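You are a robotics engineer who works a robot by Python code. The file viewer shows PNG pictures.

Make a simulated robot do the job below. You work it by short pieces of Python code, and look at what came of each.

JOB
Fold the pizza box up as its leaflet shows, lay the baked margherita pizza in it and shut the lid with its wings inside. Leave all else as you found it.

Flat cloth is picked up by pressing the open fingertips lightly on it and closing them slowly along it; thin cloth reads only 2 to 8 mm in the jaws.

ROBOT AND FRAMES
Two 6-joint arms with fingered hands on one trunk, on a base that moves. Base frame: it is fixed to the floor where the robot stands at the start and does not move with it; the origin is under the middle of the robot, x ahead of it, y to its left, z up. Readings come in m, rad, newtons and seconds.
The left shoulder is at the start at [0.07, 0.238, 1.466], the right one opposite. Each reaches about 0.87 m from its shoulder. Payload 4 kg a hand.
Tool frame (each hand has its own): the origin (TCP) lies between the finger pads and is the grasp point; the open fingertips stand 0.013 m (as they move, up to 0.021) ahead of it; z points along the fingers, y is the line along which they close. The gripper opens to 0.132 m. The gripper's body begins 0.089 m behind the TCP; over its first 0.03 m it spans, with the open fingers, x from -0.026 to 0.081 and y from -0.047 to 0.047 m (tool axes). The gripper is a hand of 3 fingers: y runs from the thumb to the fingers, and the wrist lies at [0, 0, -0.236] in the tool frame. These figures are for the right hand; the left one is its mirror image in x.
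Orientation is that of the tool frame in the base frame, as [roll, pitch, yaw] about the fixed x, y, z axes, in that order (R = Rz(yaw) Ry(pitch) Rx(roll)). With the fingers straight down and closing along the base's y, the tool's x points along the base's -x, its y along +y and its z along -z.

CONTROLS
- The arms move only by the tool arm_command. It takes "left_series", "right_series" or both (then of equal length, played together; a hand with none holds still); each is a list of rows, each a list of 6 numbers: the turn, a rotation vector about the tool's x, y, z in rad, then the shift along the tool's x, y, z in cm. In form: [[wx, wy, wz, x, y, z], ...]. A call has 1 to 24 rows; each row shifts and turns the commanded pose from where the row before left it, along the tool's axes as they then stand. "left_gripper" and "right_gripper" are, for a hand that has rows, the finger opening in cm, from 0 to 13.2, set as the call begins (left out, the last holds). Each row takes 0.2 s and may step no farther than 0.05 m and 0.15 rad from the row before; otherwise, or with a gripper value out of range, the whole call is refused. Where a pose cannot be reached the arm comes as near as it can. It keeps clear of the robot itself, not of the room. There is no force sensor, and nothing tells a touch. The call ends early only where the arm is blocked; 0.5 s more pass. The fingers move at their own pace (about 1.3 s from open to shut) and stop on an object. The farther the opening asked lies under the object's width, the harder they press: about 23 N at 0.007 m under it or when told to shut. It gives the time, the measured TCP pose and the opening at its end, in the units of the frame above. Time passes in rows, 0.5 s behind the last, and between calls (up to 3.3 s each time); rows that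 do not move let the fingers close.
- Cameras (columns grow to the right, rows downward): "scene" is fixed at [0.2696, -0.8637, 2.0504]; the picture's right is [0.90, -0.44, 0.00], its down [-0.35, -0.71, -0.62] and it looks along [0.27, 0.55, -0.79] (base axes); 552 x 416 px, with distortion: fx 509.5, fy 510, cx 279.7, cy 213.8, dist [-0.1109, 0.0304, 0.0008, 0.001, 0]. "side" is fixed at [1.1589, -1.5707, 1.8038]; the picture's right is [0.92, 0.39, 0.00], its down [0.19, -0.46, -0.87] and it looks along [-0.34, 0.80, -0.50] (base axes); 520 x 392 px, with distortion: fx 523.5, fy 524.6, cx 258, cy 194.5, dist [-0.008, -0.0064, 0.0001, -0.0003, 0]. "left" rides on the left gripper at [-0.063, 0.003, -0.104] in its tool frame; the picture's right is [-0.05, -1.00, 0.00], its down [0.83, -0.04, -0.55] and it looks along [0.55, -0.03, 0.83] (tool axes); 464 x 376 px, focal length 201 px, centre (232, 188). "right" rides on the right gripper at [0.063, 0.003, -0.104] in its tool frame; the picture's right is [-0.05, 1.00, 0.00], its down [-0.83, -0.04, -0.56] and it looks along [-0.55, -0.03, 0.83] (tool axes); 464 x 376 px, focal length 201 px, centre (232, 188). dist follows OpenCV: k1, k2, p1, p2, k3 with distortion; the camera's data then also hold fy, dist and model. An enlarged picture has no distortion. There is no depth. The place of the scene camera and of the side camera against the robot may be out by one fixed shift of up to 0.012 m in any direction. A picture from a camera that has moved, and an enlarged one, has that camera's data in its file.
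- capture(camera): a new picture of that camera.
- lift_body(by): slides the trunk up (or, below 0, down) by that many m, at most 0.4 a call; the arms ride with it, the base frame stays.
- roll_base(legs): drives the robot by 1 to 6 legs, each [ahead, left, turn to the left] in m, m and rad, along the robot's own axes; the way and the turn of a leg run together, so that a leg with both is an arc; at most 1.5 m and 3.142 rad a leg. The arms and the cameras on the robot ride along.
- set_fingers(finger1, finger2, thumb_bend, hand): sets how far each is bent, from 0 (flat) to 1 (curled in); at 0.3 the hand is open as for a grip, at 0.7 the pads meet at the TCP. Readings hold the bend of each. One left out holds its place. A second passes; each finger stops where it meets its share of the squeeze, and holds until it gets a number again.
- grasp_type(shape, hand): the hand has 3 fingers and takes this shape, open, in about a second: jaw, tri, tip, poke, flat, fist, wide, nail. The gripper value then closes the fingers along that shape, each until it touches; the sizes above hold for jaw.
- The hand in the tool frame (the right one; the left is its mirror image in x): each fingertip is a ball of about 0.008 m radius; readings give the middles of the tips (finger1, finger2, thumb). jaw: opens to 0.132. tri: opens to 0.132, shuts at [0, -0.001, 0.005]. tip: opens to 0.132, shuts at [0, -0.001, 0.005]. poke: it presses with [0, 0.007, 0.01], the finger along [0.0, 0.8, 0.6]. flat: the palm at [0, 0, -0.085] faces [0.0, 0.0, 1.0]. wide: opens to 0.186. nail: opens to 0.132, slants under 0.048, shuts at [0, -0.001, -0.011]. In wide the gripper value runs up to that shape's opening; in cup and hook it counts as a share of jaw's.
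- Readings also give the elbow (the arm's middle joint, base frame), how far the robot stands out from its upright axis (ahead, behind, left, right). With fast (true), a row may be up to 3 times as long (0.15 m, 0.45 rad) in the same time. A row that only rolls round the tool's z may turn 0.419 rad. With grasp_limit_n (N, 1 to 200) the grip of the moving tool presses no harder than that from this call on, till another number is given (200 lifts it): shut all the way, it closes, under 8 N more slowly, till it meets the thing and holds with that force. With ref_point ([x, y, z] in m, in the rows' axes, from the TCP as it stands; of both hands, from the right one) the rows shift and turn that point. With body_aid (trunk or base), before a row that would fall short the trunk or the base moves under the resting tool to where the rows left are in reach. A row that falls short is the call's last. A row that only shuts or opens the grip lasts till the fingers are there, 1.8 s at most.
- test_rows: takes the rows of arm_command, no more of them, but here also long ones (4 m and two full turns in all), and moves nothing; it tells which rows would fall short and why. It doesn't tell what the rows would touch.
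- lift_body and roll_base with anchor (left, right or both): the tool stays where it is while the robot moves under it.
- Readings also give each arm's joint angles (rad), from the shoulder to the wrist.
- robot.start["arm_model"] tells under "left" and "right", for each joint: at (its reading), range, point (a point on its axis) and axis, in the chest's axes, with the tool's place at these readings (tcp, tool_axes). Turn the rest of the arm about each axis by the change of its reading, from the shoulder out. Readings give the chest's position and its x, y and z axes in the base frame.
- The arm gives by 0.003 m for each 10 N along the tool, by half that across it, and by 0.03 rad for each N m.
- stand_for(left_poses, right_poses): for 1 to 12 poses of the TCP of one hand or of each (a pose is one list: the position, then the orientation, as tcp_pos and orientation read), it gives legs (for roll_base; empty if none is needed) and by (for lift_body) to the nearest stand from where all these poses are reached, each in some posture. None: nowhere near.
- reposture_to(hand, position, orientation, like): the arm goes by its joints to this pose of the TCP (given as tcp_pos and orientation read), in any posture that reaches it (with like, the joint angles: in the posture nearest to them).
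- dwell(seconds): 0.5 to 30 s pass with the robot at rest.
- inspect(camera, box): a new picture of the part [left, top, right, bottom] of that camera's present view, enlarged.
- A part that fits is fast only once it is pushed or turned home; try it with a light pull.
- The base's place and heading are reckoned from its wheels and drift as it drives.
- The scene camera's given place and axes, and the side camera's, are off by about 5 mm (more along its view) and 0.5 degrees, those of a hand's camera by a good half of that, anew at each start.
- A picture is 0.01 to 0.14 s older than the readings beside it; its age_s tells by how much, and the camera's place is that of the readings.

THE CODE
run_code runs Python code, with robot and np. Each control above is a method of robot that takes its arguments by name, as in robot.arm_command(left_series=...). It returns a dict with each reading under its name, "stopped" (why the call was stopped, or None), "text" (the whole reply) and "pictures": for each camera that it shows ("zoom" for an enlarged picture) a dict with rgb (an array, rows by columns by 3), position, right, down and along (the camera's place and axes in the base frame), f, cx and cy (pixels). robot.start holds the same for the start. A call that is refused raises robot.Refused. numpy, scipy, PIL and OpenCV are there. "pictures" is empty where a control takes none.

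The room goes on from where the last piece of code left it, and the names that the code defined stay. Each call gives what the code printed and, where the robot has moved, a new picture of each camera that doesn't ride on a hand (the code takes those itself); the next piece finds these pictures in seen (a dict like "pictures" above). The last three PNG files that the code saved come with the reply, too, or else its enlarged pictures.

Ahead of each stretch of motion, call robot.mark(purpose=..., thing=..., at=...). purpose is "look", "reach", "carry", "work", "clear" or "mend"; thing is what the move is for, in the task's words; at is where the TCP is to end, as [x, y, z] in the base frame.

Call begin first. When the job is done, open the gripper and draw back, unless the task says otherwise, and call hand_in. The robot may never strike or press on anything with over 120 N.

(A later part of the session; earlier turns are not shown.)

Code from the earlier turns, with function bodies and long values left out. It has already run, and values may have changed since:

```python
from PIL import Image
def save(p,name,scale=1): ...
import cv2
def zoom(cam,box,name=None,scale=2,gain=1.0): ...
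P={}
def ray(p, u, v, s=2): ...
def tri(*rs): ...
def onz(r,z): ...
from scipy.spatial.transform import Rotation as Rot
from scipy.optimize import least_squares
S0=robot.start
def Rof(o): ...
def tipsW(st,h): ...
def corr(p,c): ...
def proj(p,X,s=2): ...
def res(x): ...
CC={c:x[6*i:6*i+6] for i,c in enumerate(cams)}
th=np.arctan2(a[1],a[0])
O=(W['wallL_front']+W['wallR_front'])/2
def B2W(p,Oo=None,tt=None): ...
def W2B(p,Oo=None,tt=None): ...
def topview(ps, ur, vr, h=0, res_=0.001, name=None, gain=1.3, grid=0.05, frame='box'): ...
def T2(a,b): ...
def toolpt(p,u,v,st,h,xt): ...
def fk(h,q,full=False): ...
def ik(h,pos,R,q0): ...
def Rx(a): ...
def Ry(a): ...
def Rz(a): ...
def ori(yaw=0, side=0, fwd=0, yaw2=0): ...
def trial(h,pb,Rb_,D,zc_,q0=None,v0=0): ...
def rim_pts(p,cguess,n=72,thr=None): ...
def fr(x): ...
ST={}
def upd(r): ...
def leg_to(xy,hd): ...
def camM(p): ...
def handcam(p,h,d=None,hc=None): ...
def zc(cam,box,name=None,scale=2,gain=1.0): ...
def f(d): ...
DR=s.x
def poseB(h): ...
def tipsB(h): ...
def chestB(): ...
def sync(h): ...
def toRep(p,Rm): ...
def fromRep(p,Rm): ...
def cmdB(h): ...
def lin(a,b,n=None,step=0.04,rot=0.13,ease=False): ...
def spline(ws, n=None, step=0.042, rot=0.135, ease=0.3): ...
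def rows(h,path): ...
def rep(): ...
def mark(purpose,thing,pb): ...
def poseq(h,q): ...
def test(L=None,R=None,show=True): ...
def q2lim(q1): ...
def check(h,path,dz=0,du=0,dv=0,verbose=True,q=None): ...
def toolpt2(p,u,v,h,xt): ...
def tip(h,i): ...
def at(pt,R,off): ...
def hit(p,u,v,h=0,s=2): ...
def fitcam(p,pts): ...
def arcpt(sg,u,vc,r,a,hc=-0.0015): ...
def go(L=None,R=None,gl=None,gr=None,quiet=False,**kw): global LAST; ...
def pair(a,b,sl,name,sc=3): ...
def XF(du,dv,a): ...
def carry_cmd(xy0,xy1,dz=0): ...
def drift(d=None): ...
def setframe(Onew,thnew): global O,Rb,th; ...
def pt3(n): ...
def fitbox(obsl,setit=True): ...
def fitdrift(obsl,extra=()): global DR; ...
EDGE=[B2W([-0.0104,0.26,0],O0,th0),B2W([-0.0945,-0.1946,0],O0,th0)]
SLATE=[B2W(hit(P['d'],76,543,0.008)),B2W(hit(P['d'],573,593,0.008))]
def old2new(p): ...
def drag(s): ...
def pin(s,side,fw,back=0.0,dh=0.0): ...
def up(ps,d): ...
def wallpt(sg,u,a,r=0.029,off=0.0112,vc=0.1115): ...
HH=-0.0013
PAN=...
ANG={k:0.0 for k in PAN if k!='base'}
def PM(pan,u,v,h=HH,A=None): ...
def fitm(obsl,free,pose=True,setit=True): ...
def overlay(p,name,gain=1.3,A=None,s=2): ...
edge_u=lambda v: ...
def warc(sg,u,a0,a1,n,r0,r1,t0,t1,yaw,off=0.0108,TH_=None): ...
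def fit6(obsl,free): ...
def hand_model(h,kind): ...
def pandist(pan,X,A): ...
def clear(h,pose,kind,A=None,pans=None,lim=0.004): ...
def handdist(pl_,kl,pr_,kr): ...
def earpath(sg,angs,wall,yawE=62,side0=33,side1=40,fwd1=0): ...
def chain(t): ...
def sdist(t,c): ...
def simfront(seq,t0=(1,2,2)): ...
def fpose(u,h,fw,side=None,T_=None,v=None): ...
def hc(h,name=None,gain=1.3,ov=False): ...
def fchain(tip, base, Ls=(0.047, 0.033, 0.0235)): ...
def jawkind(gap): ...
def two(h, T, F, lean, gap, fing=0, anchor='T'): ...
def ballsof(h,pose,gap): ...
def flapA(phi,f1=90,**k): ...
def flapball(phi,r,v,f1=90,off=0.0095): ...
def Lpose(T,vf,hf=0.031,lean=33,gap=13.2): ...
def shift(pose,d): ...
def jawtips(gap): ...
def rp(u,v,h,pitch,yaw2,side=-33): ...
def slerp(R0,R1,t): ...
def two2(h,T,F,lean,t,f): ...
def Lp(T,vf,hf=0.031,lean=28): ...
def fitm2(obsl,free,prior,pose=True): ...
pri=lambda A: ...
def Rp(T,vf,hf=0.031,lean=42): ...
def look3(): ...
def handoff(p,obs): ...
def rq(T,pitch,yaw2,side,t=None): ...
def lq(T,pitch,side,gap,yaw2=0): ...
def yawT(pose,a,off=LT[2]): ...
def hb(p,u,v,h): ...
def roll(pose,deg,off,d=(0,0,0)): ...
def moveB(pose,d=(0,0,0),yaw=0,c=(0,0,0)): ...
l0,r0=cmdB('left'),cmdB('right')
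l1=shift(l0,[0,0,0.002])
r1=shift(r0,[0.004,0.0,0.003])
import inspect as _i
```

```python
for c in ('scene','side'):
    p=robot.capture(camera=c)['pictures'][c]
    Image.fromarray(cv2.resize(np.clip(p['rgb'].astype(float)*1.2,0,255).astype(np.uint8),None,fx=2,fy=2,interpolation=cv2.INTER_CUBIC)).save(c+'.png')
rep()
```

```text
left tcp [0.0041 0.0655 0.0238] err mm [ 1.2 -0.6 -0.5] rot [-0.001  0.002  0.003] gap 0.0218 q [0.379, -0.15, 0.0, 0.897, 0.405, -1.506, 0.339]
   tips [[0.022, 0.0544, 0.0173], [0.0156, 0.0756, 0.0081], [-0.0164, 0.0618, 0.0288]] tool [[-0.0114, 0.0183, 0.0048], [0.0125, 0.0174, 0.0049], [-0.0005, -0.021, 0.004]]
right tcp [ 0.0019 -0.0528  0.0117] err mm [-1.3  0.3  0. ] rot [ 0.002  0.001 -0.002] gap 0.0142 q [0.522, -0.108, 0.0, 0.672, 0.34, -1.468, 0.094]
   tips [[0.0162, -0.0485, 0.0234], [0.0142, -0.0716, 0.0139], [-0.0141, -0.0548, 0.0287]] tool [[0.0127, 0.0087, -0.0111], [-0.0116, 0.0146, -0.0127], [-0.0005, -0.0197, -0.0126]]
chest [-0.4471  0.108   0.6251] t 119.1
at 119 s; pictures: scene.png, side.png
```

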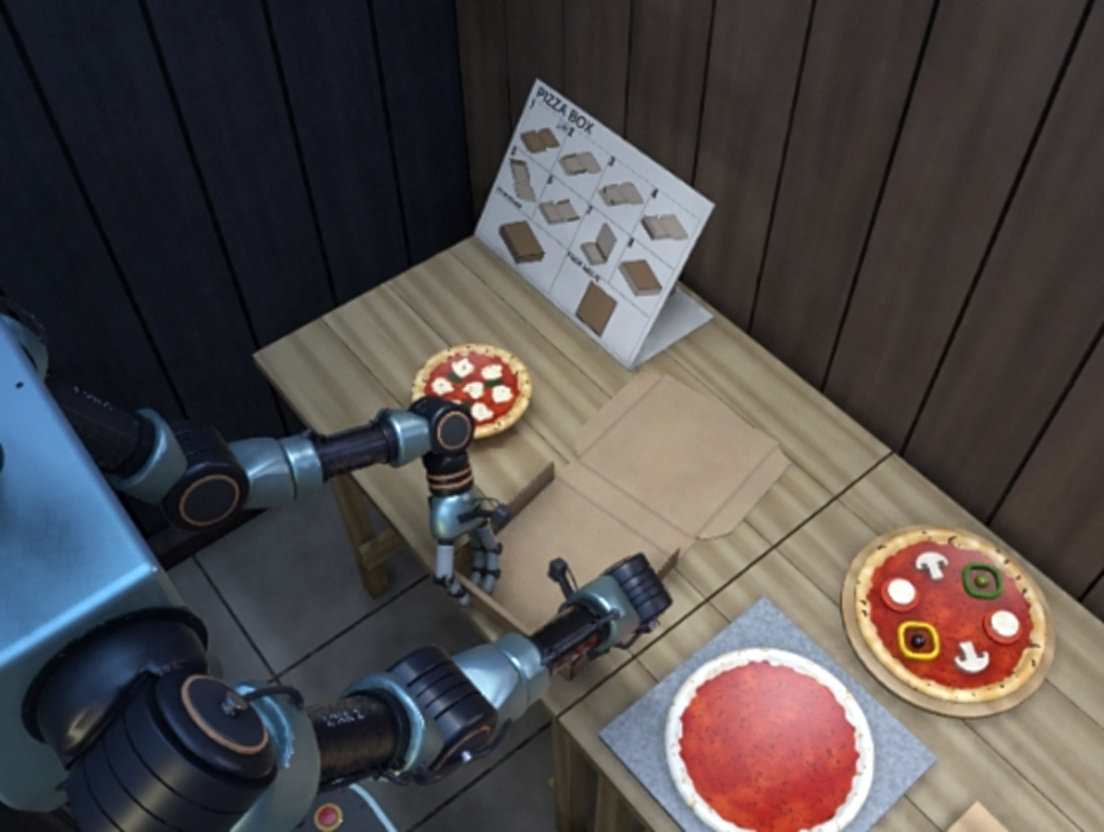

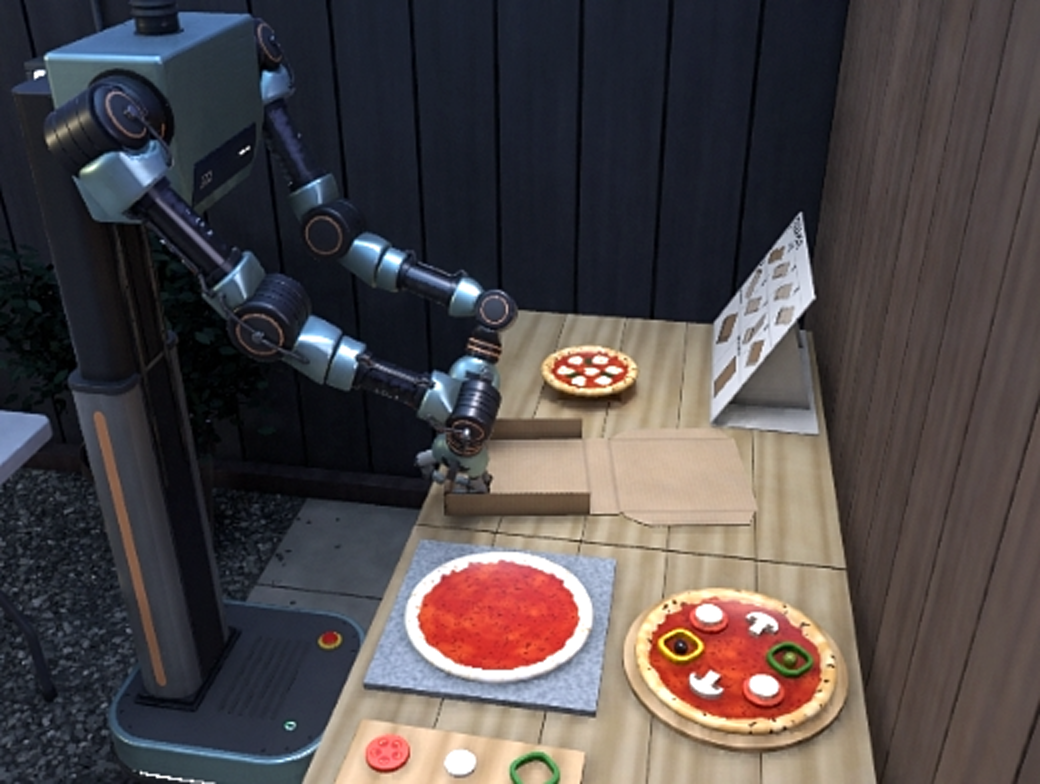

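```python
ANG.update(f1=88,f2=77,f3=103,eL=90,eR=90)
obs=[(P['d'],('wR',0.2267,-0.1542),874,599),(P['d'],('wL',0.2267,0.1542),843,306),(P['d'],('bk',0.274,-0.1115),988,681),(P['d'],('bk',0.274,0.1115),944,386),(P['d'],('wL',0.2267,0.1115),840,386),(P['d'],('wR',0.2267,-0.1115),872,684),(P['d'],('wR',0,-0.1542),309,600),(P['d'],('f1',-0.002,-0.1123),305,687),
(P['s'],('gR',0.4767,-0.1417),909,269),(P['s'],('gL',0.4767,0.1417),627,96),(P['s'],('wL',0.2267,0.1542),464,265),(P['s'],('wR',0.2267,-0.1542),698,428)]
fitm2(obs,['wR','wL'],lambda A:np.array([(A['wR']-89)/3,(A['wL']-89)/3]))
print(O,np.degrees(th)); rep()
overlay(P['d'],'a.png',1.5); overlay(P['s'],'b.png',1.2)
zc('scene',[230,30,365,190],'c.png',2,1.1)
```

```text
box moved [-0.0001  0.0014  0.    ] -0.70 {'wR': 88.0, 'wL': 89.2} res [ 0.4 -1.  -0.4  0.5 -0.5  0.4  0.6  1.2  0.2  1.7 -1.  -2.  -0.3  1.1  2.9 -0.7 -1.   1.5  0.3  0.9 -1.1  0.7 -0.6  0.4]
[ 0.4675 -0.2794  0.8023] 23.534581123683697
left tcp [0.0034 0.0641 0.0238] err mm [ 1.2 -0.5 -0.5] rot [-0.001  0.002  0.003] gap 0.0218 q [0.379, -0.15, 0.0, 0.897, 0.405, -1.506, 0.339]
   tips [[0.0215, 0.0533, 0.0173], [0.0148, 0.0743, 0.0081], [-0.0171, 0.0601, 0.0288]] tool [[-0.0114, 0.0183, 0.0048], [0.0125, 0.0174, 0.0049], [-0.0005, -0.021, 0.004]]
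right tcp [ 0.0026 -0.0543  0.0117] err mm [-1.3  0.3  0. ] rot [ 0.002  0.001 -0.002] gap 0.0142 q [0.522, -0.108, 0.0, 0.672, 0.34, -1.468, 0.094]
   tips [[0.0169, -0.0497, 0.0234], [0.0151, -0.0729, 0.0139], [-0.0133, -0.0564, 0.0287]] tool [[0.0127, 0.0087, -0.0111], [-0.0116, 0.0146, -0.0127], [-0.0005, -0.0197, -0.0126]]
chest [-0.4483  0.1011  0.6251] t 119.1
at 119 s; pictures: a.png, b.png, c.png
```

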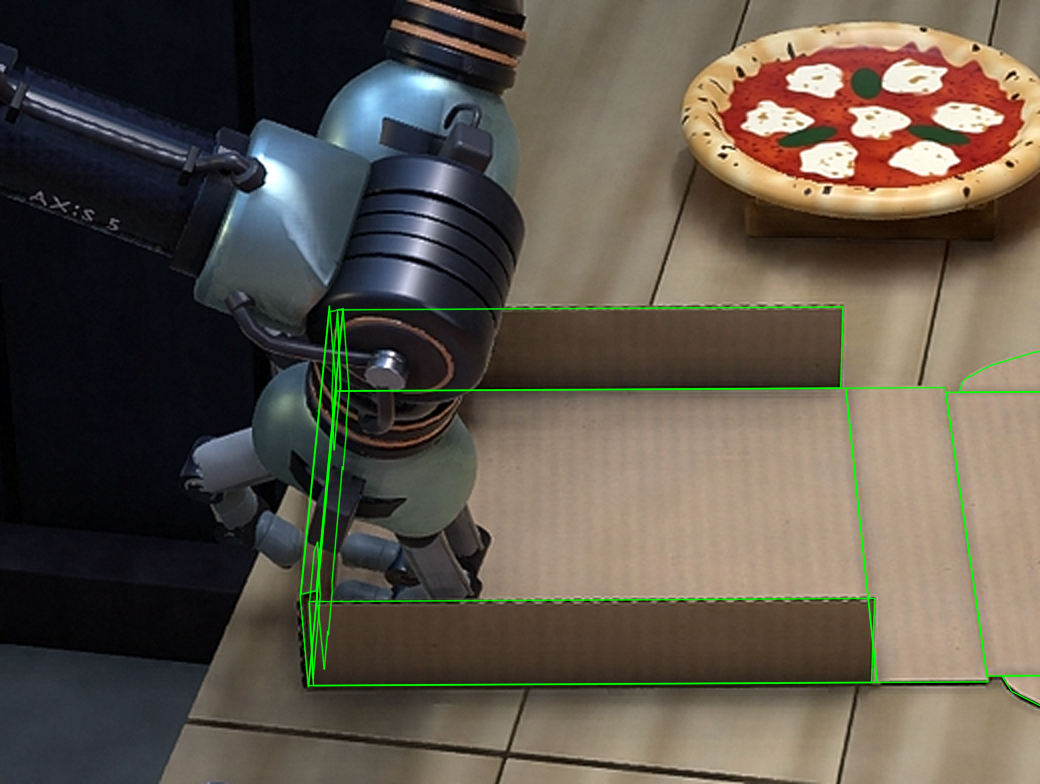

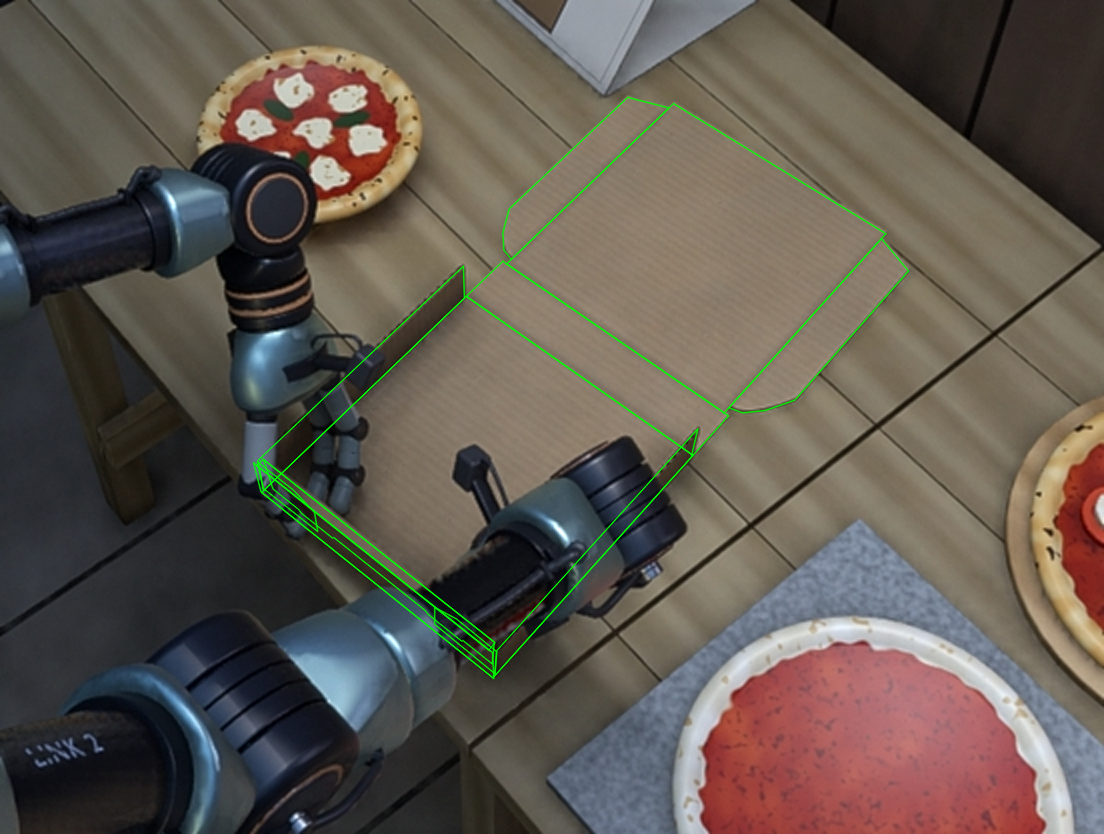

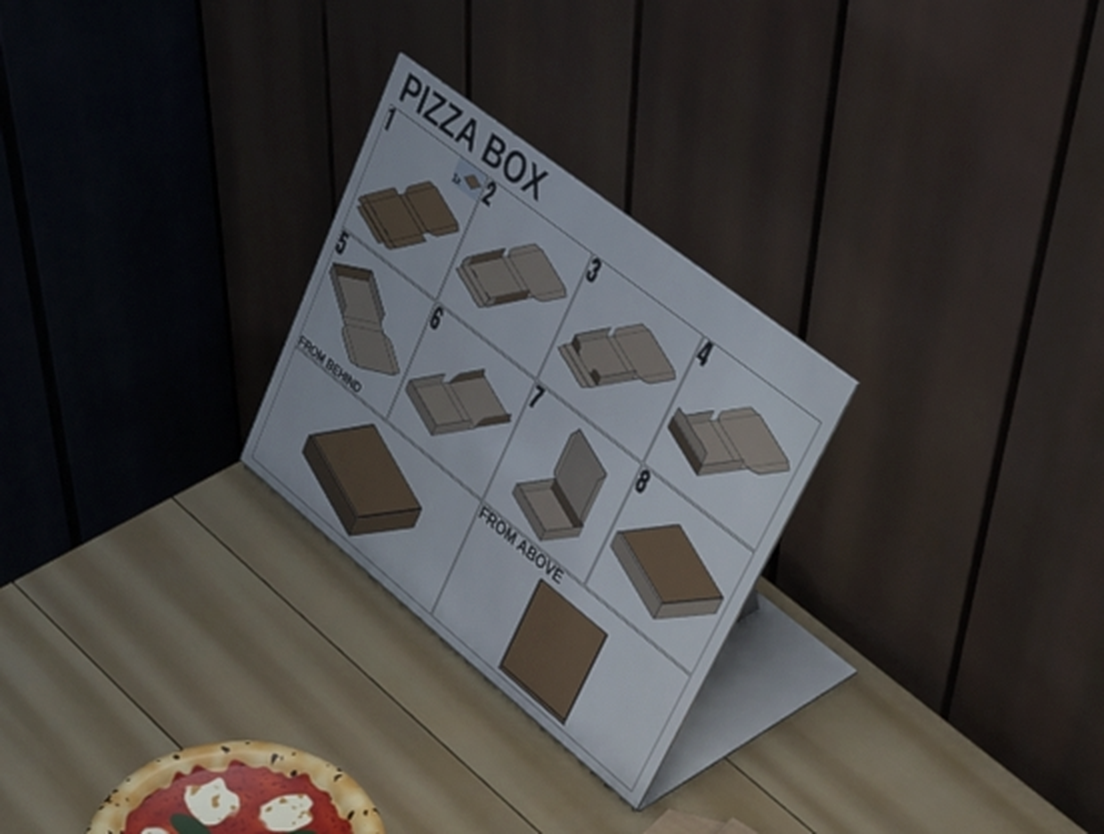

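```python
np.set_printoptions(precision=4,suppress=True,linewidth=160)
thN=np.radians(13.3); RN=Rot.from_euler('z',thN).as_matrix()
def inN(X,ON): return RN.T@(np.array(X,float)-ON)
print('edge now',[round(float(edge_u(v)),4) for v in(-0.11,0,0.11)])
ON=O+RN@np.array([-0.08,0,0])
LEAF={'br':(0.831,0.049,0.80),'foot':(1.016,0.093,0.80),'tr':(0.977,0.082,1.065),'bl':(0.733,0.455,0.80)}
for k,X in list(LEAF.items())+[('e0',EDGE[0]),('e1',EDGE[1]),('sl0',SLATE[0]),('sl1',SLATE[1]),('pizza',(0.578,0.095,0.838)),('chest',B2W(chestB()[0]))]: print(k,inN(X,ON))
p=robot.capture(camera='side')['pictures']['side']; p=corr(p,CC['side'])
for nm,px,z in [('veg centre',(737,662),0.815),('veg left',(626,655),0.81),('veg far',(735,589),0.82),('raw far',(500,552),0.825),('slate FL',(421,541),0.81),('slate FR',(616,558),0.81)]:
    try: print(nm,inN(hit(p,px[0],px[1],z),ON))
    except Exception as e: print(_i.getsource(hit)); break
```

```text
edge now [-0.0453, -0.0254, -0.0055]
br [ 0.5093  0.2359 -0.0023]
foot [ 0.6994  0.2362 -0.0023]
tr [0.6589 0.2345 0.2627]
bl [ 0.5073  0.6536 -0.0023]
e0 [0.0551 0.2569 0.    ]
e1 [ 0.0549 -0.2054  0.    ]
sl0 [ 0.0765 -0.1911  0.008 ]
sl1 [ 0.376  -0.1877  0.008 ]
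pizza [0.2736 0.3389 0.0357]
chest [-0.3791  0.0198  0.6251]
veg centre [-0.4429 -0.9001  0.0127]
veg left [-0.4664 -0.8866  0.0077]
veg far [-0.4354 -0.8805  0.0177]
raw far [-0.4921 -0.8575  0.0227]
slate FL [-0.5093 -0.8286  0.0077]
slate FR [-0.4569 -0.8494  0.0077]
at 119 s; pictures: none, as the robot has not moved
```

```python
GAPW=9.5
def digits(h,gap):
    m=-1 if h=='left' else 1; y,z=jawtips(gap); thb,fg=jawkind(gap)
    t=np.array([0,-y-0.0005,z-0.0003]); f=np.array([m*0.012,y-0.0003,z+0.0003]); a=np.r_[0,np.array(fg[-2])-np.array(fg[-1])]; a/=np.linalg.norm(a)
    return t,f,a
print(digits('left',GAPW),jawkind(GAPW))
def wingpose(h,phi,lean,d,vT,hT,uF=0.435,gap=GAPW,rc=None,over=0.0):
    # pose in the flat lid's frame; lean = slope of finger1's last link seen along u (from upright, outward)
    sg=1 if h=='left' else -1; t,f,a=digits(h,gap); D=np.linalg.norm(f-t); p=np.radians(phi); l=np.radians(lean)
    w=np.array([np.cos(p),np.sin(p)]); n=np.array([np.sin(p),-np.cos(p)]); H=np.array([0.1065,HH]); ax=np.array([np.sin(l),np.cos(l)]); nf=np.array([np.cos(l),-np.sin(l)])
    if rc is None: c=H+0.0352*w+0.0013*n+0.0083*nf-d*ax
    else: c=H+rc*w+0.0093*n
    F=np.array([uF,sg*(c[0]-over),c[1]]); T=np.array([0,sg*vT,hT]); T[0]=uF-np.sqrt(D**2-np.sum((F-T)[1:]**2))
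    def g(x):
        R=two2(h,T,F,x,t,f)[1]; b=R@a; return np.degrees(np.arctan2(sg*b[1],b[2]))-lean
    x=least_squares(lambda x:[g(x[0])],[lean]).x[0]
    return two2(h,T,F,x,t,f)
def desc(h,pose,gap=GAPW):
    b=ballsof(h,pose,gap); R=pose[1]; return 'f1 %s f2 %s th %s y %s z %s wrist %s'%tuple(np.round(x,3) for x in(b[0],b[1],b[2],R[:,1],R[:,2],pose[0]-0.236*R[:,2]))
for phi,lean,d,vT,hT,rc in [(0,58,0.007,0.092,0.016,None),(0,50,0.007,0.092,0.0085,None),(20,40,0.007,0.088,0.0085,None),(45,28,0.007,0.083,0.0085,None),(70,20,0.007,0.078,0.0105,None),(90,20,0,0.075,0.0105,0.026),(115,20,0,0.072,0.0105,0.024)]:
    A=dict(ANG,gL=phi,gR=phi); ps=wingpose('left',phi,lean,d,vT,hT,rc=rc); pr=wingpose('right',phi,lean,d,vT,hT,rc=rc)
    print(phi,desc('left',ps)); print('    ',clear('left',ps,jawkind(GAPW),A,['gL','lid','bk','wL'],0.006),handdist(ps,jawkind(GAPW),pr,jawkind(GAPW)))
```

```text
(array([ 0.    , -0.0561,  0.0052]), array([-0.012 ,  0.0553,  0.0058]), array([ 0.    ,  0.1856, -0.9826])) ([(np.float64(-0.03), np.float64(-0.088)), (np.float64(-0.058382173308496925), np.float64(-0.05053732206199822)), (np.float64(-0.06156533636377848), np.float64(-0.01769120398141691)), (np.float64(-0.056106382978723404), np.float64(0.005165957446808511))], [(np.float64(0.036), np.float64(-0.092)), (np.float64(0.05760766836768408), np.float64(-0.05026142470433154)), (np.float64(0.05966774681495502), np.float64(-0.017325789340927822)), (np.float64(0.0553063829787234), np.float64(0.005765957446808511))])
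0 f1 [ 0.435  0.14  -0.013] f2 [ 0.422  0.15  -0.031] th [0.338 0.092 0.016] y [ 0.809  0.481 -0.338] z [ 0.207 -0.771 -0.602] wrist [0.334 0.305 0.142]
     {'gL:f1.2': -0.2, 'gL:f1.tip': 2.2} (0.165, 'th.tip', 'th.tip')
0 f1 [ 0.435  0.142 -0.013] f2 [ 0.422  0.154 -0.029] th [0.337 0.092 0.008] y [ 0.821  0.506 -0.264] z [ 0.195 -0.683 -0.704] wrist [0.336 0.285 0.163]
     {'gL:f1.2': -0.3, 'gL:f1.tip': 2.4, 'lid:th.2': 3.4, 'lid:th.tip': -1.0} (0.165, 'th.tip', 'th.tip')
20 f1 [ 0.435  0.142 -0.001] f2 [ 0.422  0.157 -0.015] th [0.337 0.088 0.008] y [ 0.82   0.554 -0.145] z [ 0.228 -0.548 -0.805] wrist [0.328 0.251 0.194]
     {'gL:f1.2': -0.2, 'gL:f1.tip': 2.2, 'lid:th.2': 3.8, 'lid:th.tip': -1.0} (0.157, 'th.tip', 'th.tip')
45 f1 [0.435 0.136 0.013] f2 [0.423 0.154 0.002] th [0.337 0.083 0.008] y [ 0.828  0.561 -0.006] z [ 0.244 -0.37  -0.896] wrist [0.324 0.204 0.224]
     {'gL:f1.2': -0.1, 'gL:f1.tip': 1.5, 'lid:th.2': 4.1, 'lid:th.tip': -1.0} (0.147, 'th.tip', 'th.tip')
70 f1 [0.435 0.125 0.022] f2 [0.424 0.145 0.014] th [0.334 0.078 0.01 ] y [0.855 0.513 0.072] z [ 0.229 -0.25  -0.941] wrist [0.327 0.167 0.241]
     {'gL:f1.2': -0.2, 'gL:f1.tip': -0.2, 'lid:th.tip': 1.0} (0.128, 'cam', 'cam')
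90 f1 [0.435 0.116 0.025] f2 [0.425 0.136 0.017] th [0.332 0.075 0.01 ] y [0.883 0.459 0.096] z [ 0.237 -0.261 -0.936] wrist [0.324 0.164 0.242]
     {'gL:f1.2': 1.5, 'gL:f1.tip': -0.5, 'lid:th.tip': 1.0} (0.114, 'cam', 'cam')
115 f1 [0.435 0.105 0.024] f2 [0.427 0.126 0.016] th [0.329 0.072 0.011] y [0.916 0.39  0.094] z [ 0.213 -0.274 -0.938] wrist [0.329 0.16  0.242]
     {'gL:th.1': 4.7, 'gL:th.2': 2.7, 'gL:f1.2': 3.7, 'gL:f1.tip': -0.5, 'lid:th.tip': 1.0} (0.099, 'cam', 'cam')
at 119 s; pictures: none, as the robot has not moved
```

```python
GAPW=11.0; UF=0.452; UE=0.055
def Ru(a): return Rot.from_rotvec([0,-np.radians(a),0]).as_matrix()   # raises +u
def about(pose,a,c): c=np.array(c,float); return (c+Ru(a)@(pose[0]-c),Ru(a)@pose[1])
def plank(pose,a): return about(pose,a,(UE,0,-0.0026))
def lidp(pose,b,g): return about(about(pose,g,(0.274,0,HH)),b,(0.229,0,HH))
def wp(h,phi,lean,d,vT,hT,rc=None,over=0.0): return wingpose(h,phi,lean,d,vT,hT,uF=UF,gap=GAPW,rc=rc,over=over)
def keyposes(h):
    K=[plank(wp(h,0,62,0.007,0.092,0.017),6.5),lidp(wp(h,0,52,0.007,0.092,0.0085),0,13),lidp(wp(h,20,41,0.007,0.088,0.0085),0,13),lidp(wp(h,45,29,0.007,0.083,0.0085),0,13),
       lidp(wp(h,70,22,0.007,0.078,0.0105),0,13),lidp(wp(h,115,22,0,0.072,0.0105,0.024),0,13)]
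    e=wp(h,90,22,0,0.074,0.0085,0.025)
    K+=[lidp(e,15,20),lidp(e,33,37)]
    f=digits(h,GAPW)[1]; Rk=K[-1][1]; Fp=(e[0]+e[1]@f,np.eye(3))
    K+=[at(lidp(Fp,b,g)[0],Rk,f) for b,g in((46,52),(58,66))]
    return K
for h in('left',):
    for k in keyposes(h): print(desc(h,k,GAPW))
cN=inN(B2W(chestB()[0]),ON); RcN=Rot.from_euler('z',th-thN).as_matrix()@chestB()[1]
def checkN(h,path,c,q=None,verbose=True):
    q=ST[h+'_joint angles'] if q is None else q; out=[]
    for pb,Rb_ in path:
        q,e,mg=ik(h,RcN.T@(np.array(pb)-c),RcN.T@Rb_,q); out.append((e,mg,q[1]-q2lim(q[0]),q[3],q.copy()))
    if verbose: print(h,'err %.4f margin %.2f'%(max(o[0] for o in out),min(o[1] for o in out)),'chest',np.round([o[2] for o in out],2),'elbow',np.round([o[3] for o in out],2))
    return out
for du,dv,dz in[(0,-0.02,-0.3),(0.06,-0.02,-0.2),(0.10,-0.02,-0.15),(0.10,-0.02,-0.22)]:
    print(du,dv,dz)
    for h in('left','right'): o=checkN(h,keyposes(h),cN+[du,dv,dz])
    print('   q right',np.round(o[0][4],2),np.round(o[5][4],2),np.round(o[-1][4],2))
    for lean in(25,32,40):
        pr_=(np.array([0.0026,-0.0543,0.006]),ori(-90,-lean,-10)); checkN('right',[pr_],cN+[du,dv,dz])
```

```text
f1 [0.451 0.139 0.032] f2 [0.442 0.147 0.011] th [0.334 0.092 0.049] y [ 0.887  0.409 -0.215] z [ 0.286 -0.851 -0.44 ] wrist [0.321 0.323 0.141]
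f1 [0.45  0.141 0.027] f2 [0.444 0.153 0.007] th [0.333 0.092 0.022] y [ 0.898  0.438 -0.041] z [ 0.346 -0.761 -0.549] wrist [0.307 0.303 0.152]
f1 [0.447 0.142 0.039] f2 [0.441 0.156 0.021] th [0.333 0.088 0.022] y [0.873 0.484 0.063] z [ 0.396 -0.627 -0.671] wrist [0.293 0.27  0.188]
f1 [0.444 0.136 0.052] f2 [0.437 0.154 0.038] th [0.333 0.083 0.022] y [0.851 0.492 0.183] z [ 0.431 -0.458 -0.777] wrist [0.283 0.225 0.221]
f1 [0.442 0.125 0.061] f2 [0.435 0.145 0.049] th [0.33  0.078 0.024] y [0.857 0.449 0.253] z [ 0.43  -0.353 -0.831] wrist [0.281 0.192 0.24 ]
f1 [0.442 0.105 0.064] f2 [0.437 0.126 0.053] th [0.326 0.072 0.023] y [0.895 0.343 0.284] z [ 0.404 -0.358 -0.842] wrist [0.285 0.18  0.244]
f1 [0.404 0.116 0.133] f2 [0.403 0.136 0.12 ] th [0.315 0.074 0.052] y [0.695 0.411 0.59 ] z [ 0.718 -0.353 -0.6  ] wrist [0.186 0.185 0.234]
f1 [0.304 0.116 0.199] f2 [0.311 0.136 0.188] th [0.278 0.074 0.082] y [0.231 0.411 0.882] z [ 0.932 -0.353 -0.08 ] wrist [0.068 0.185 0.157]
f1 [0.211 0.116 0.204] f2 [0.217 0.136 0.193] th [0.184 0.074 0.087] y [0.231 0.411 0.882] z [ 0.932 -0.353 -0.08 ] wrist [-0.026  0.185  0.162]
f1 [0.133 0.116 0.17 ] f2 [0.139 0.136 0.159] th [0.106 0.074 0.053] y [0.231 0.411 0.882] z [ 0.932 -0.353 -0.08 ] wrist [-0.104  0.185  0.129]
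0 -0.02 -0.3
left err 0.0199 margin 0.00 chest [ 0.48  0.46  0.38  0.29  0.24  0.22  0.09 -0.08 -0.23 -0.23] elbow [0.19 0.19 0.6  0.81 0.84 0.79 1.46 1.88 2.22 2.36]
right err 0.0158 margin 0.00 chest [ 0.52  0.5   0.42  0.33  0.27  0.26  0.14 -0.01 -0.14 -0.23] elbow [0.19 0.19 0.69 0.88 0.91 0.87 1.5  1.91 2.24 2.39]
   q right [ 1.19  0.14  0.    0.19  1.2  -1.25  0.15] [ 1.   -0.08  0.    0.87  0.29 -1.41  0.39] [-0.4  -0.4   0.    2.39  0.66 -0.79 -0.47]
right err 0.0698 margin 0.00 chest [0.16] elbow [2.17]
right err 0.0502 margin 0.00 chest [0.18] elbow [2.14]
right err 0.0275 margin 0.00 chest [0.19] elbow [2.11]
0.06 -0.02 -0.2
left err 0.0067 margin 0.02 chest [ 0.46  0.4   0.31  0.21  0.15  0.13 -0.01 -0.07 -0.18 -0.21] elbow [0.19 0.54 0.9  1.08 1.12 1.09 1.61 1.88 2.15 2.21]
right err 0.0031 margin 0.08 chest [ 0.49  0.42  0.35  0.25  0.18  0.16  0.04 -0.01 -0.11 -0.15] elbow [0.19 0.63 0.95 1.13 1.17 1.15 1.64 1.9  2.17 2.23]
   q right [ 1.01  0.15  0.    0.19  1.28 -1.25 -0.02] [ 0.67 -0.1   0.    1.15  0.27 -1.37  0.36] [-0.66 -0.32  0.    2.23  1.22 -0.54 -1.01]
right err 0.0242 margin 0.00 chest [-0.23] elbow [2.14]
right err 0.0151 margin 0.00 chest [-0.06] elbow [2.12]
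right err 0.0000 margin 0.02 chest [0.04] elbow [2.08]
0.1 -0.02 -0.15
left err 0.0000 margin 0.09 chest [ 0.43  0.36  0.27  0.16  0.09  0.07 -0.02 -0.06 -0.14 -0.14] elbow [0.28 0.7  1.01 1.19 1.24 1.22 1.67 1.85 2.09 2.1 ]
right err 0.0000 margin 0.14 chest [ 0.45  0.38  0.3   0.2   0.12  0.11  0.03 -0.01 -0.09 -0.09] elbow [0.45 0.76 1.05 1.23 1.28 1.26 1.7  1.87 2.11 2.11]
   q right [ 0.78  0.16  0.    0.45  1.3  -1.26  0.02] [ 0.5  -0.11  0.    1.26  0.26 -1.32  0.33] [-0.76 -0.26  0.    2.11  1.65 -0.5  -1.44]
right err 0.0026 margin 0.00 chest [-0.23] elbow [2.1]
right err 0.0000 margin 0.07 chest [-0.1] elbow [2.09]
right err 0.0000 margin 0.16 chest [0.05] elbow [2.05]
0.1 -0.02 -0.22
left err 0.0058 margin 0.00 chest [ 0.4   0.35  0.28  0.17  0.09  0.07 -0.05 -0.13 -0.23 -0.23] elbow [0.85 1.02 1.23 1.36 1.39 1.37 1.81 2.05 2.3  2.33]
right err 0.0007 margin 0.00 chest [ 0.44  0.39  0.32  0.21  0.13  0.11  0.01 -0.07 -0.21 -0.23] elbow [0.9  1.06 1.26 1.4  1.43 1.41 1.84 2.07 2.32 2.35]
   q right [ 0.66  0.18  0.    0.9   1.25 -1.36  0.33] [ 0.55 -0.12  0.    1.41  0.24 -1.51  0.39] [-0.82 -0.4   0.    2.35  1.28 -0.63 -1.12]
right err 0.0364 margin 0.00 chest [-0.23] elbow [2.31]
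right err 0.0248 margin 0.00 chest [-0.07] elbow [2.29]
right err 0.0056 margin 0.00 chest [0.03] elbow [2.24]
at 119 s; pictures: none, as the robot has not moved
```

```python
UE=0.10; UF=0.448
f2R=np.array([-0.0116,0.0146,-0.0127])
nailk=([(-0.030,-0.088),(-0.054,-0.050),(-0.039,-0.0215),(-0.0197,-0.0126)],[(0.036,-0.092),(0.054,-0.051),(0.035,-0.0224),(0.0146,-0.0127)])
print(np.round(cmdB('right')[1],3),np.round(ori(-90,-25,-15),3))
for lean,fw in((25,-15),(34,-12),(37,-12),(40,-12)):
    ps=at((0.0151,-0.069,0.0139),ori(-90,-lean,fw),f2R); print(lean,clear('right',ps,nailk,ANG,['wR','base','f1','f3'],0.008))
for c in[(-0.285,0.02,0.47),(-0.285,0.02,0.445),(-0.30,0.02,0.445),(-0.30,0.03,0.42),(-0.27,0.03,0.48)]:
    c=np.array(c); print(c)
    for h in('left','right'): o=checkN(h,keyposes(h)[:6],c)
    for lean in(34,37):
        ps=at((0.0151,-0.069,0.0139),ori(-90,-lean,-12),f2R); o=checkN('right',[ps,plank(at((0.0151,-0.069,0.008),ps[1],f2R),8)],c); print('     ',np.round(o[1][4],2))
```

```text
[[ 0.308  0.929 -0.203]
 [ 0.877 -0.195  0.439]
 [ 0.368 -0.313 -0.875]] [[ 0.109  0.966 -0.235]
 [ 0.906  0.     0.423]
 [ 0.408 -0.259 -0.875]]
25 {'base:f2.2': 6.0, 'base:f2.tip': 5.2, 'f1:th.2': 7.0, 'f1:th.tip': 3.0, 'f1:f2.tip': 7.8, 'f3:f1.tip': 4.4, 'f3:f2.2': 7.0, 'f3:f2.tip': 1.4}
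34 {'wR:f2.0': 7.3, 'base:f2.2': 6.1, 'base:f2.tip': 5.2, 'f1:th.2': 7.5, 'f1:th.tip': 3.3, 'f1:f2.tip': 7.8, 'f3:f1.tip': 4.7, 'f3:f2.2': 6.9, 'f3:f2.tip': 1.4}
37 {'wR:f2.0': 4.7, 'base:f2.2': 6.0, 'base:f2.tip': 5.2, 'f1:th.2': 7.4, 'f1:th.tip': 3.2, 'f1:f2.tip': 7.8, 'f3:f1.tip': 4.9, 'f3:f2.2': 6.8, 'f3:f2.tip': 1.4}
40 {'wR:f2.0': 1.8, 'wR:f2.1': 7.0, 'base:f2.2': 5.9, 'base:f2.tip': 5.1, 'f1:th.2': 7.3, 'f1:th.tip': 3.1, 'f1:f2.tip': 7.8, 'f3:f1.tip': 5.2, 'f3:f2.2': 6.8, 'f3:f2.tip': 1.4}
[-0.285  0.02   0.47 ]
left err 0.0000 margin 0.21 chest [0.4  0.32 0.23 0.12 0.05 0.03] elbow [0.29 0.73 1.02 1.19 1.23 1.2 ]
right err 0.0000 margin 0.22 chest [0.5  0.42 0.35 0.25 0.17 0.15] elbow [0.26 0.74 1.04 1.23 1.29 1.27]
right err 0.0000 margin 0.03 chest [0.03 0.02] elbow [2.09 2.12]
      [-0.37 -0.15  0.    2.12  0.47 -1.8   0.08]
right err 0.0000 margin 0.07 chest [0.08 0.08] elbow [2.08 2.1 ]
      [-0.37 -0.09  0.    2.1   0.57 -1.77  0.11]
[-0.285  0.02   0.445]
left err 0.0000 margin 0.20 chest [0.37 0.31 0.23 0.12 0.04 0.03] elbow [0.6  0.86 1.1  1.25 1.29 1.26]
right err 0.0000 margin 0.34 chest [0.48 0.42 0.35 0.25 0.17 0.15] elbow [0.59 0.87 1.13 1.3  1.35 1.33]
right err 0.0062 margin 0.00 chest [0.04 0.  ] elbow [2.16 2.19]
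      [-0.36 -0.17  0.    2.19  0.46 -1.88  0.11]
right err 0.0000 margin 0.00 chest [0.07 0.07] elbow [2.15 2.17]
      [-0.36 -0.1   0.    2.17  0.57 -1.84  0.15]
[-0.3    0.02   0.445]
left err 0.0000 margin 0.21 chest [0.41 0.33 0.25 0.14 0.07 0.05] elbow [0.28 0.72 1.   1.17 1.2  1.18]
right err 0.0000 margin 0.22 chest [0.51 0.44 0.36 0.26 0.19 0.17] elbow [0.25 0.74 1.03 1.21 1.27 1.25]
right err 0.0065 margin 0.00 chest [0.05 0.02] elbow [2.12 2.15]
      [-0.31 -0.15  0.    2.15  0.47 -1.89  0.13]
right err 0.0000 margin 0.00 chest [0.08 0.08] elbow [2.11 2.14]
      [-0.31 -0.09  0.    2.14  0.58 -1.85  0.17]
[-0.3   0.03  0.42]
left err 0.0000 margin 0.18 chest [0.37 0.31 0.23 0.12 0.05 0.03] elbow [0.6  0.85 1.08 1.22 1.25 1.22]
right err 0.0000 margin 0.36 chest [0.51 0.46 0.39 0.29 0.22 0.2 ] elbow [0.55 0.84 1.1  1.27 1.32 1.3 ]
right err 0.0135 margin 0.00 chest [0.15 0.06] elbow [2.19 2.22]
      [-0.29 -0.11  0.    2.22  0.53 -1.95  0.2 ]
right err 0.0061 margin 0.00 chest [0.17 0.13] elbow [2.18 2.21]
      [-0.3  -0.04  0.    2.21  0.65 -1.9   0.25]
[-0.27  0.03  0.48]
left err 0.0000 margin 0.18 chest [ 0.35  0.28  0.19  0.08  0.   -0.01] elbow [0.52 0.82 1.08 1.24 1.28 1.25]
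right err 0.0000 margin 0.36 chest [0.49 0.43 0.35 0.26 0.18 0.16] elbow [0.45 0.8  1.1  1.28 1.35 1.33]
right err 0.0000 margin 0.08 chest [0.08 0.08] elbow [2.11 2.12]
      [-0.42 -0.09  0.    2.12  0.52 -1.76  0.08]
right err 0.0000 margin 0.12 chest [0.13 0.13] elbow [2.09 2.11]
      [-0.42 -0.04  0.    2.11  0.62 -1.72  0.11]
at 119 s; pictures: none, as the robot has not moved
```

```python
UF=0.445
Oold,thold=O.copy(),th
Rold=Rot.from_euler('z',thold).as_matrix()
l0=cmdB('left'); r0=cmdB('right'); f2now=tipsB('right')[1]; f2cmd=r0[0]+r0[1]@f2R
print('f2 now',f2now,'cmd',f2cmd)
ON2=O+RN@np.array([-0.125,0.010,0]); setframe(ON2,thN)
def conv(ps): return (RN.T@(Oold+Rold@ps[0]-ON2),RN.T@Rold@ps[1])
print('edge',edge_u(0),'chest',chestB()[0])
# left: straight up off the wall, then out to the left above the lid's side
hov=plank(wp('left',0,58,0.007,0.092,0.017),7)
Lw=[conv(l0),conv(shift(l0,(0.002,0,0.03))),conv(shift(l0,(0.004,0.004,0.07))),(np.array([0.265,0.175,0.275]),slerp(conv(l0)[1],hov[1],0.7) if False else Rot.from_rotvec(0.65*Rot.from_matrix(hov[1]@conv(l0)[1].T).as_rotvec()).as_matrix()@conv(l0)[1])]
Lpath=lin(Lw[0],Lw[1],1)+lin(Lw[1],Lw[2],1)+spline(Lw[2:],n=7)
# right: roll outward about the lower fingertip, and draw the box back by the inside of its front wall
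Rend=at((0.0140,-0.0715,f2cmd[2]+0.001),ori(-90,-37,-12),f2R)
Rs0=conv(r0); fs=Rs0[0]+Rs0[1]@f2R; fe=Rend[0]+Rend[1]@f2R
rv=Rot.from_matrix(Rend[1]@Rs0[1].T).as_rotvec()
ss=[0,0,0.06,0.2,0.4,0.6,0.78,0.93,1.0]
Rpath=[at(fs+(fe-fs)*s,Rot.from_rotvec(rv*s).as_matrix()@Rs0[1],f2R) for s in ss]
print(fs,fe,len(Lpath),len(Rpath))
check('left',Lpath); check('right',Rpath); test(Lpath,Rpath)
print([np.round(p[0],3) for p in Lpath])
```

```text
f2 now [ 0.0151 -0.0729  0.0139] cmd [ 0.0165 -0.0731  0.014 ]
edge 0.10001646265527177 chest [-0.3341  0.0098  0.6251]
[ 0.1542 -0.079   0.014 ] [ 0.014  -0.0715  0.015 ] 9 9
left 9 err 0.0000 margin 0.23 chest -0.003 elbow 1.02 q [ 0.6   0.2   0.    1.21  1.04 -1.7   0.56]
right 9 err 0.0000 margin 0.30 chest 0.079 elbow 0.62 q [-0.08 -0.06  0.    1.41  0.59 -1.53 -0.  ]
every row is in reach
[array([0.118, 0.054, 0.054]), array([0.119, 0.059, 0.094]), array([0.136, 0.072, 0.115]), array([0.157, 0.089, 0.141]), array([0.18 , 0.107, 0.17 ]), array([0.204, 0.126, 0.199]), array([0.227, 0.145, 0.228]), array([0.248, 0.161, 0.254]), array([0.265, 0.175, 0.275])]
at 119 s; pictures: scene, side
```

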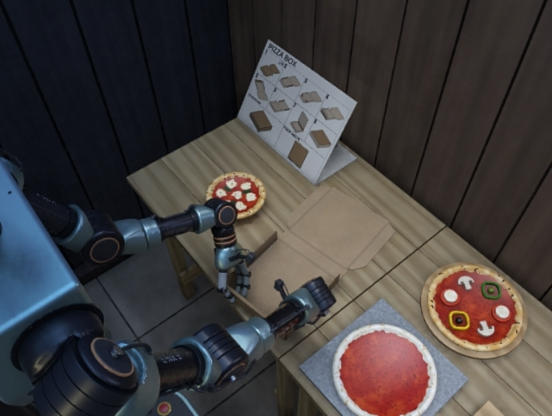

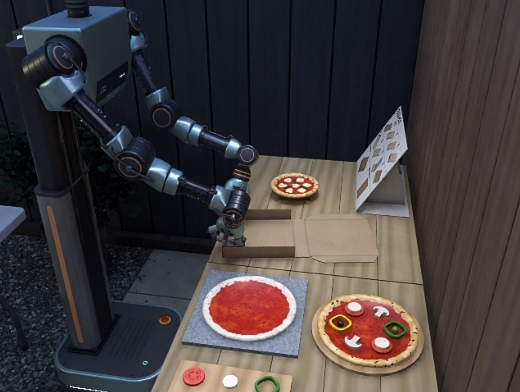

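```python
mark('carry','pizza box',Rpath[-1][0])
r=go(L=Lpath,R=Rpath)
P['d']=zc('side',[170,170,290,270],'a.png',2,1.5); P['s']=zc('scene',[180,190,380,370],'b.png',2,1.2)
overlay(P['d'],'a.png',1.5); overlay(P['s'],'b.png',1.2); P['r']=hc('right','c.png',1.3,ov=True)
```

```text
left tcp [0.2662 0.1775 0.2758] err mm [1.2 2.5 0.8] rot [-0.     0.003  0.004] gap 0.0218 q [0.597, 0.216, 0.0, 1.22, 1.049, -1.7, 0.571]
   tips [[0.288, 0.174, 0.276], [0.277, 0.187, 0.2592], [0.2479, 0.1669, 0.279]] tool [[-0.0114, 0.0183, 0.0048], [0.0125, 0.0174, 0.0049], [-0.0005, -0.021, 0.004]]
right tcp [-0.0037 -0.0559  0.0152] err mm [-2.8 -1.3  0.3] rot [0.003 0.006 0.005] gap 0.013 q [-0.094, -0.061, 0.0, 1.428, 0.592, -1.541, 0.0]
   tips [[0.01, -0.0529, 0.029], [0.0113, -0.0728, 0.0151], [-0.0183, -0.0633, 0.0291]] tool [[0.0123, 0.0105, -0.0113], [-0.0116, 0.0146, -0.0127], [0.0005, -0.0173, -0.0127]]
chest [-0.3342  0.0104  0.6251] t 121.5
at 122 s; pictures: scene, side, a.png, b.png, c.png
```

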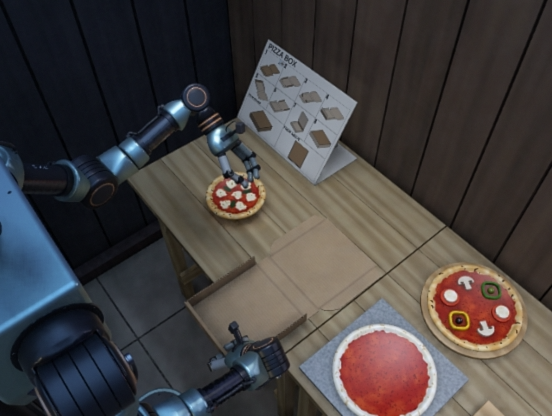

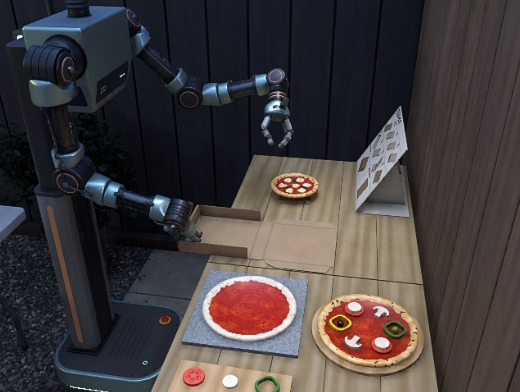

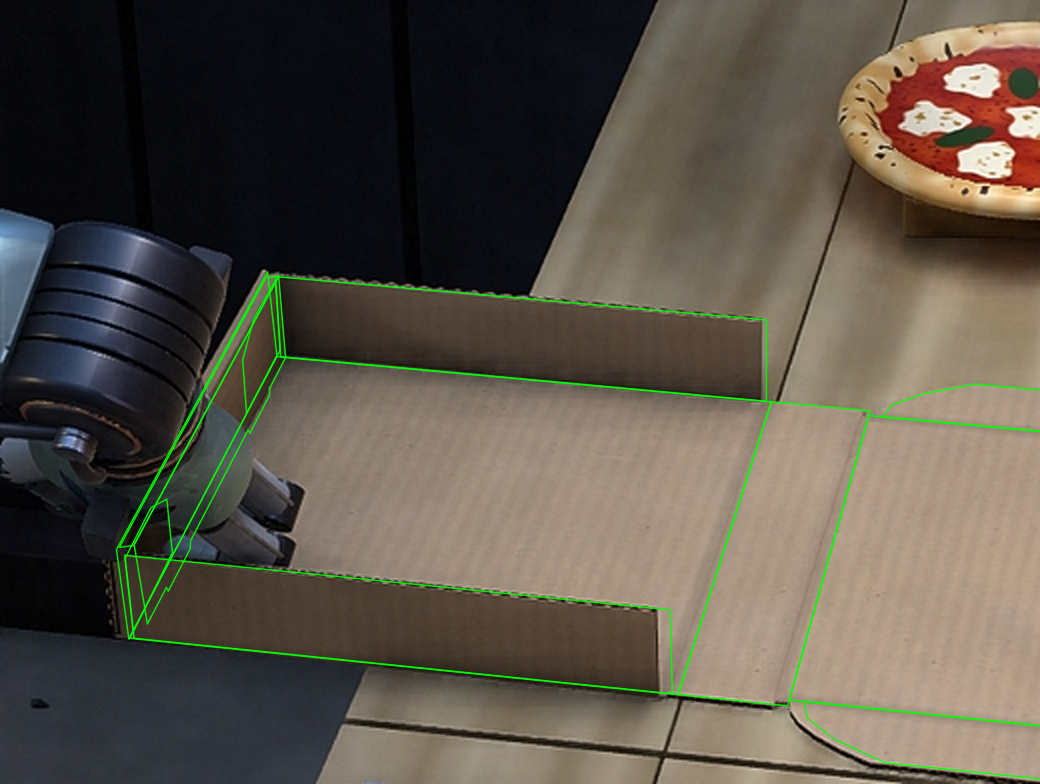

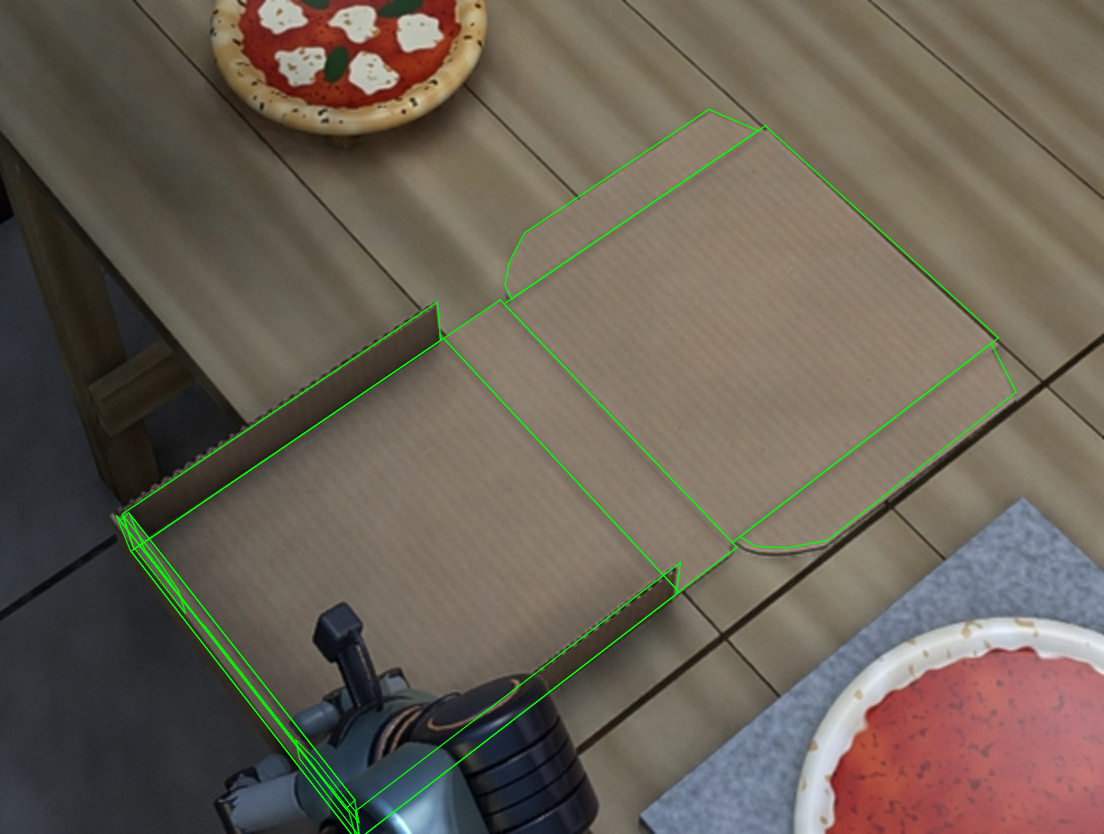

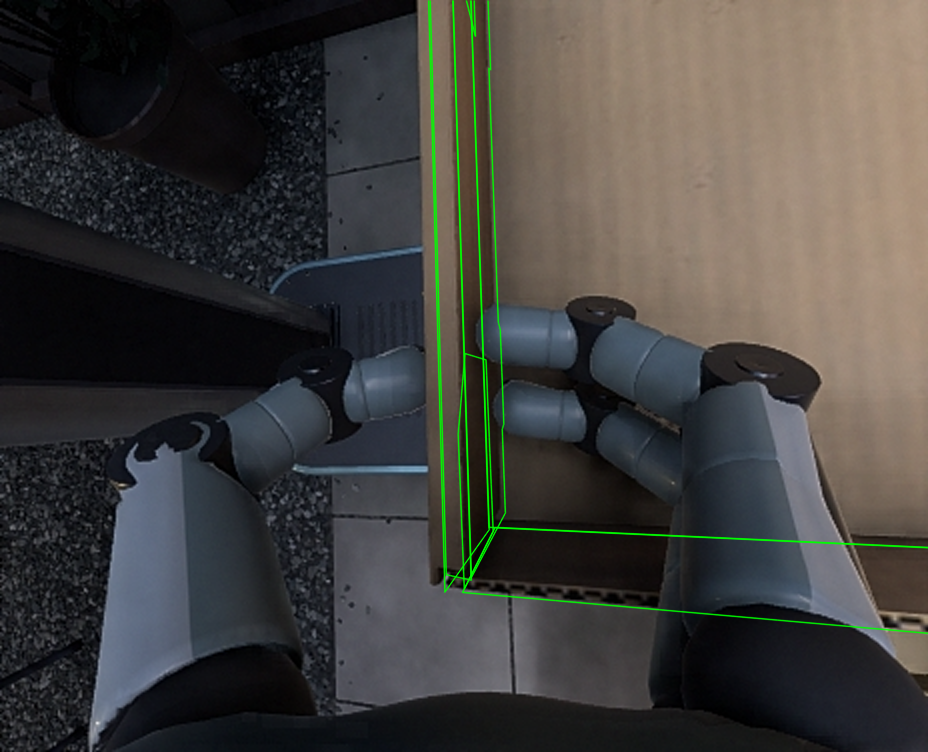

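```python
ps=cmdB('right')
check('right',[ps],du=0.066); check('right',[ps],du=0.066,dz=-0.15)
mark('reach','lid wings',(0.332,0.18,0.126))
r=upd(robot.roll_base(legs=[[0.066,0.0,0.0]],anchor='right')); print(r['stopped'],[k for k in r if k not in S0])
if not r['stopped']:
    r=upd(robot.lift_body(by=-0.15,anchor='right')); print(r['stopped'],[k for k in r if k not in S0])
sync('left'); sync('right'); rep(); print(ST['robot x, y, heading'])
P['d']=zc('side',[170,170,340,290],'a.png',2,1.5); P['s']=zc('scene',[180,190,400,370],'b.png',2,1.2); P['l']=hc('left','c.png',1.3)
```

```text
right 1 err 0.0000 margin 0.33 chest 0.099 elbow 1.59 q [-0.28 -0.07  0.    1.59  0.58 -1.52 -0.02]
right 1 err 0.0000 margin 0.08 chest 0.038 elbow 2.11 q [-0.34 -0.13  0.    2.11  0.56 -1.93  0.21]
None []
None []
left tcp [0.3302 0.179  0.1257] err mm [0. 0. 0.] rot [ 0.  0. -0.] gap 0.0218 q [0.595, 0.216, 0.0, 1.21, 1.047, -1.695, 0.56]
   tips [[0.352, 0.1754, 0.1258], [0.341, 0.1885, 0.1091], [0.3119, 0.1683, 0.1289]] tool [[-0.0114, 0.0183, 0.0048], [0.0125, 0.0174, 0.0049], [-0.0005, -0.021, 0.004]]
right tcp [-0.0068 -0.0564  0.0154] err mm [0. 0. 0.] rot [ 0. -0. -0.] gap 0.0177 q [-0.353, -0.133, 0.0, 2.119, 0.559, -1.927, 0.202]
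   tips [[0.0122, -0.0535, 0.0276], [0.0108, -0.0724, 0.0125], [-0.0221, -0.063, 0.0283]] tool [[0.0119, 0.016, -0.011], [-0.0123, 0.0177, -0.0104], [0.0004, -0.0178, -0.0114]]
chest [-0.2713  0.0105  0.4764] t 126.4
[0.0743, -0.3503, 0.233]
at 126 s; pictures: scene, side, a.png, b.png, c.png
```

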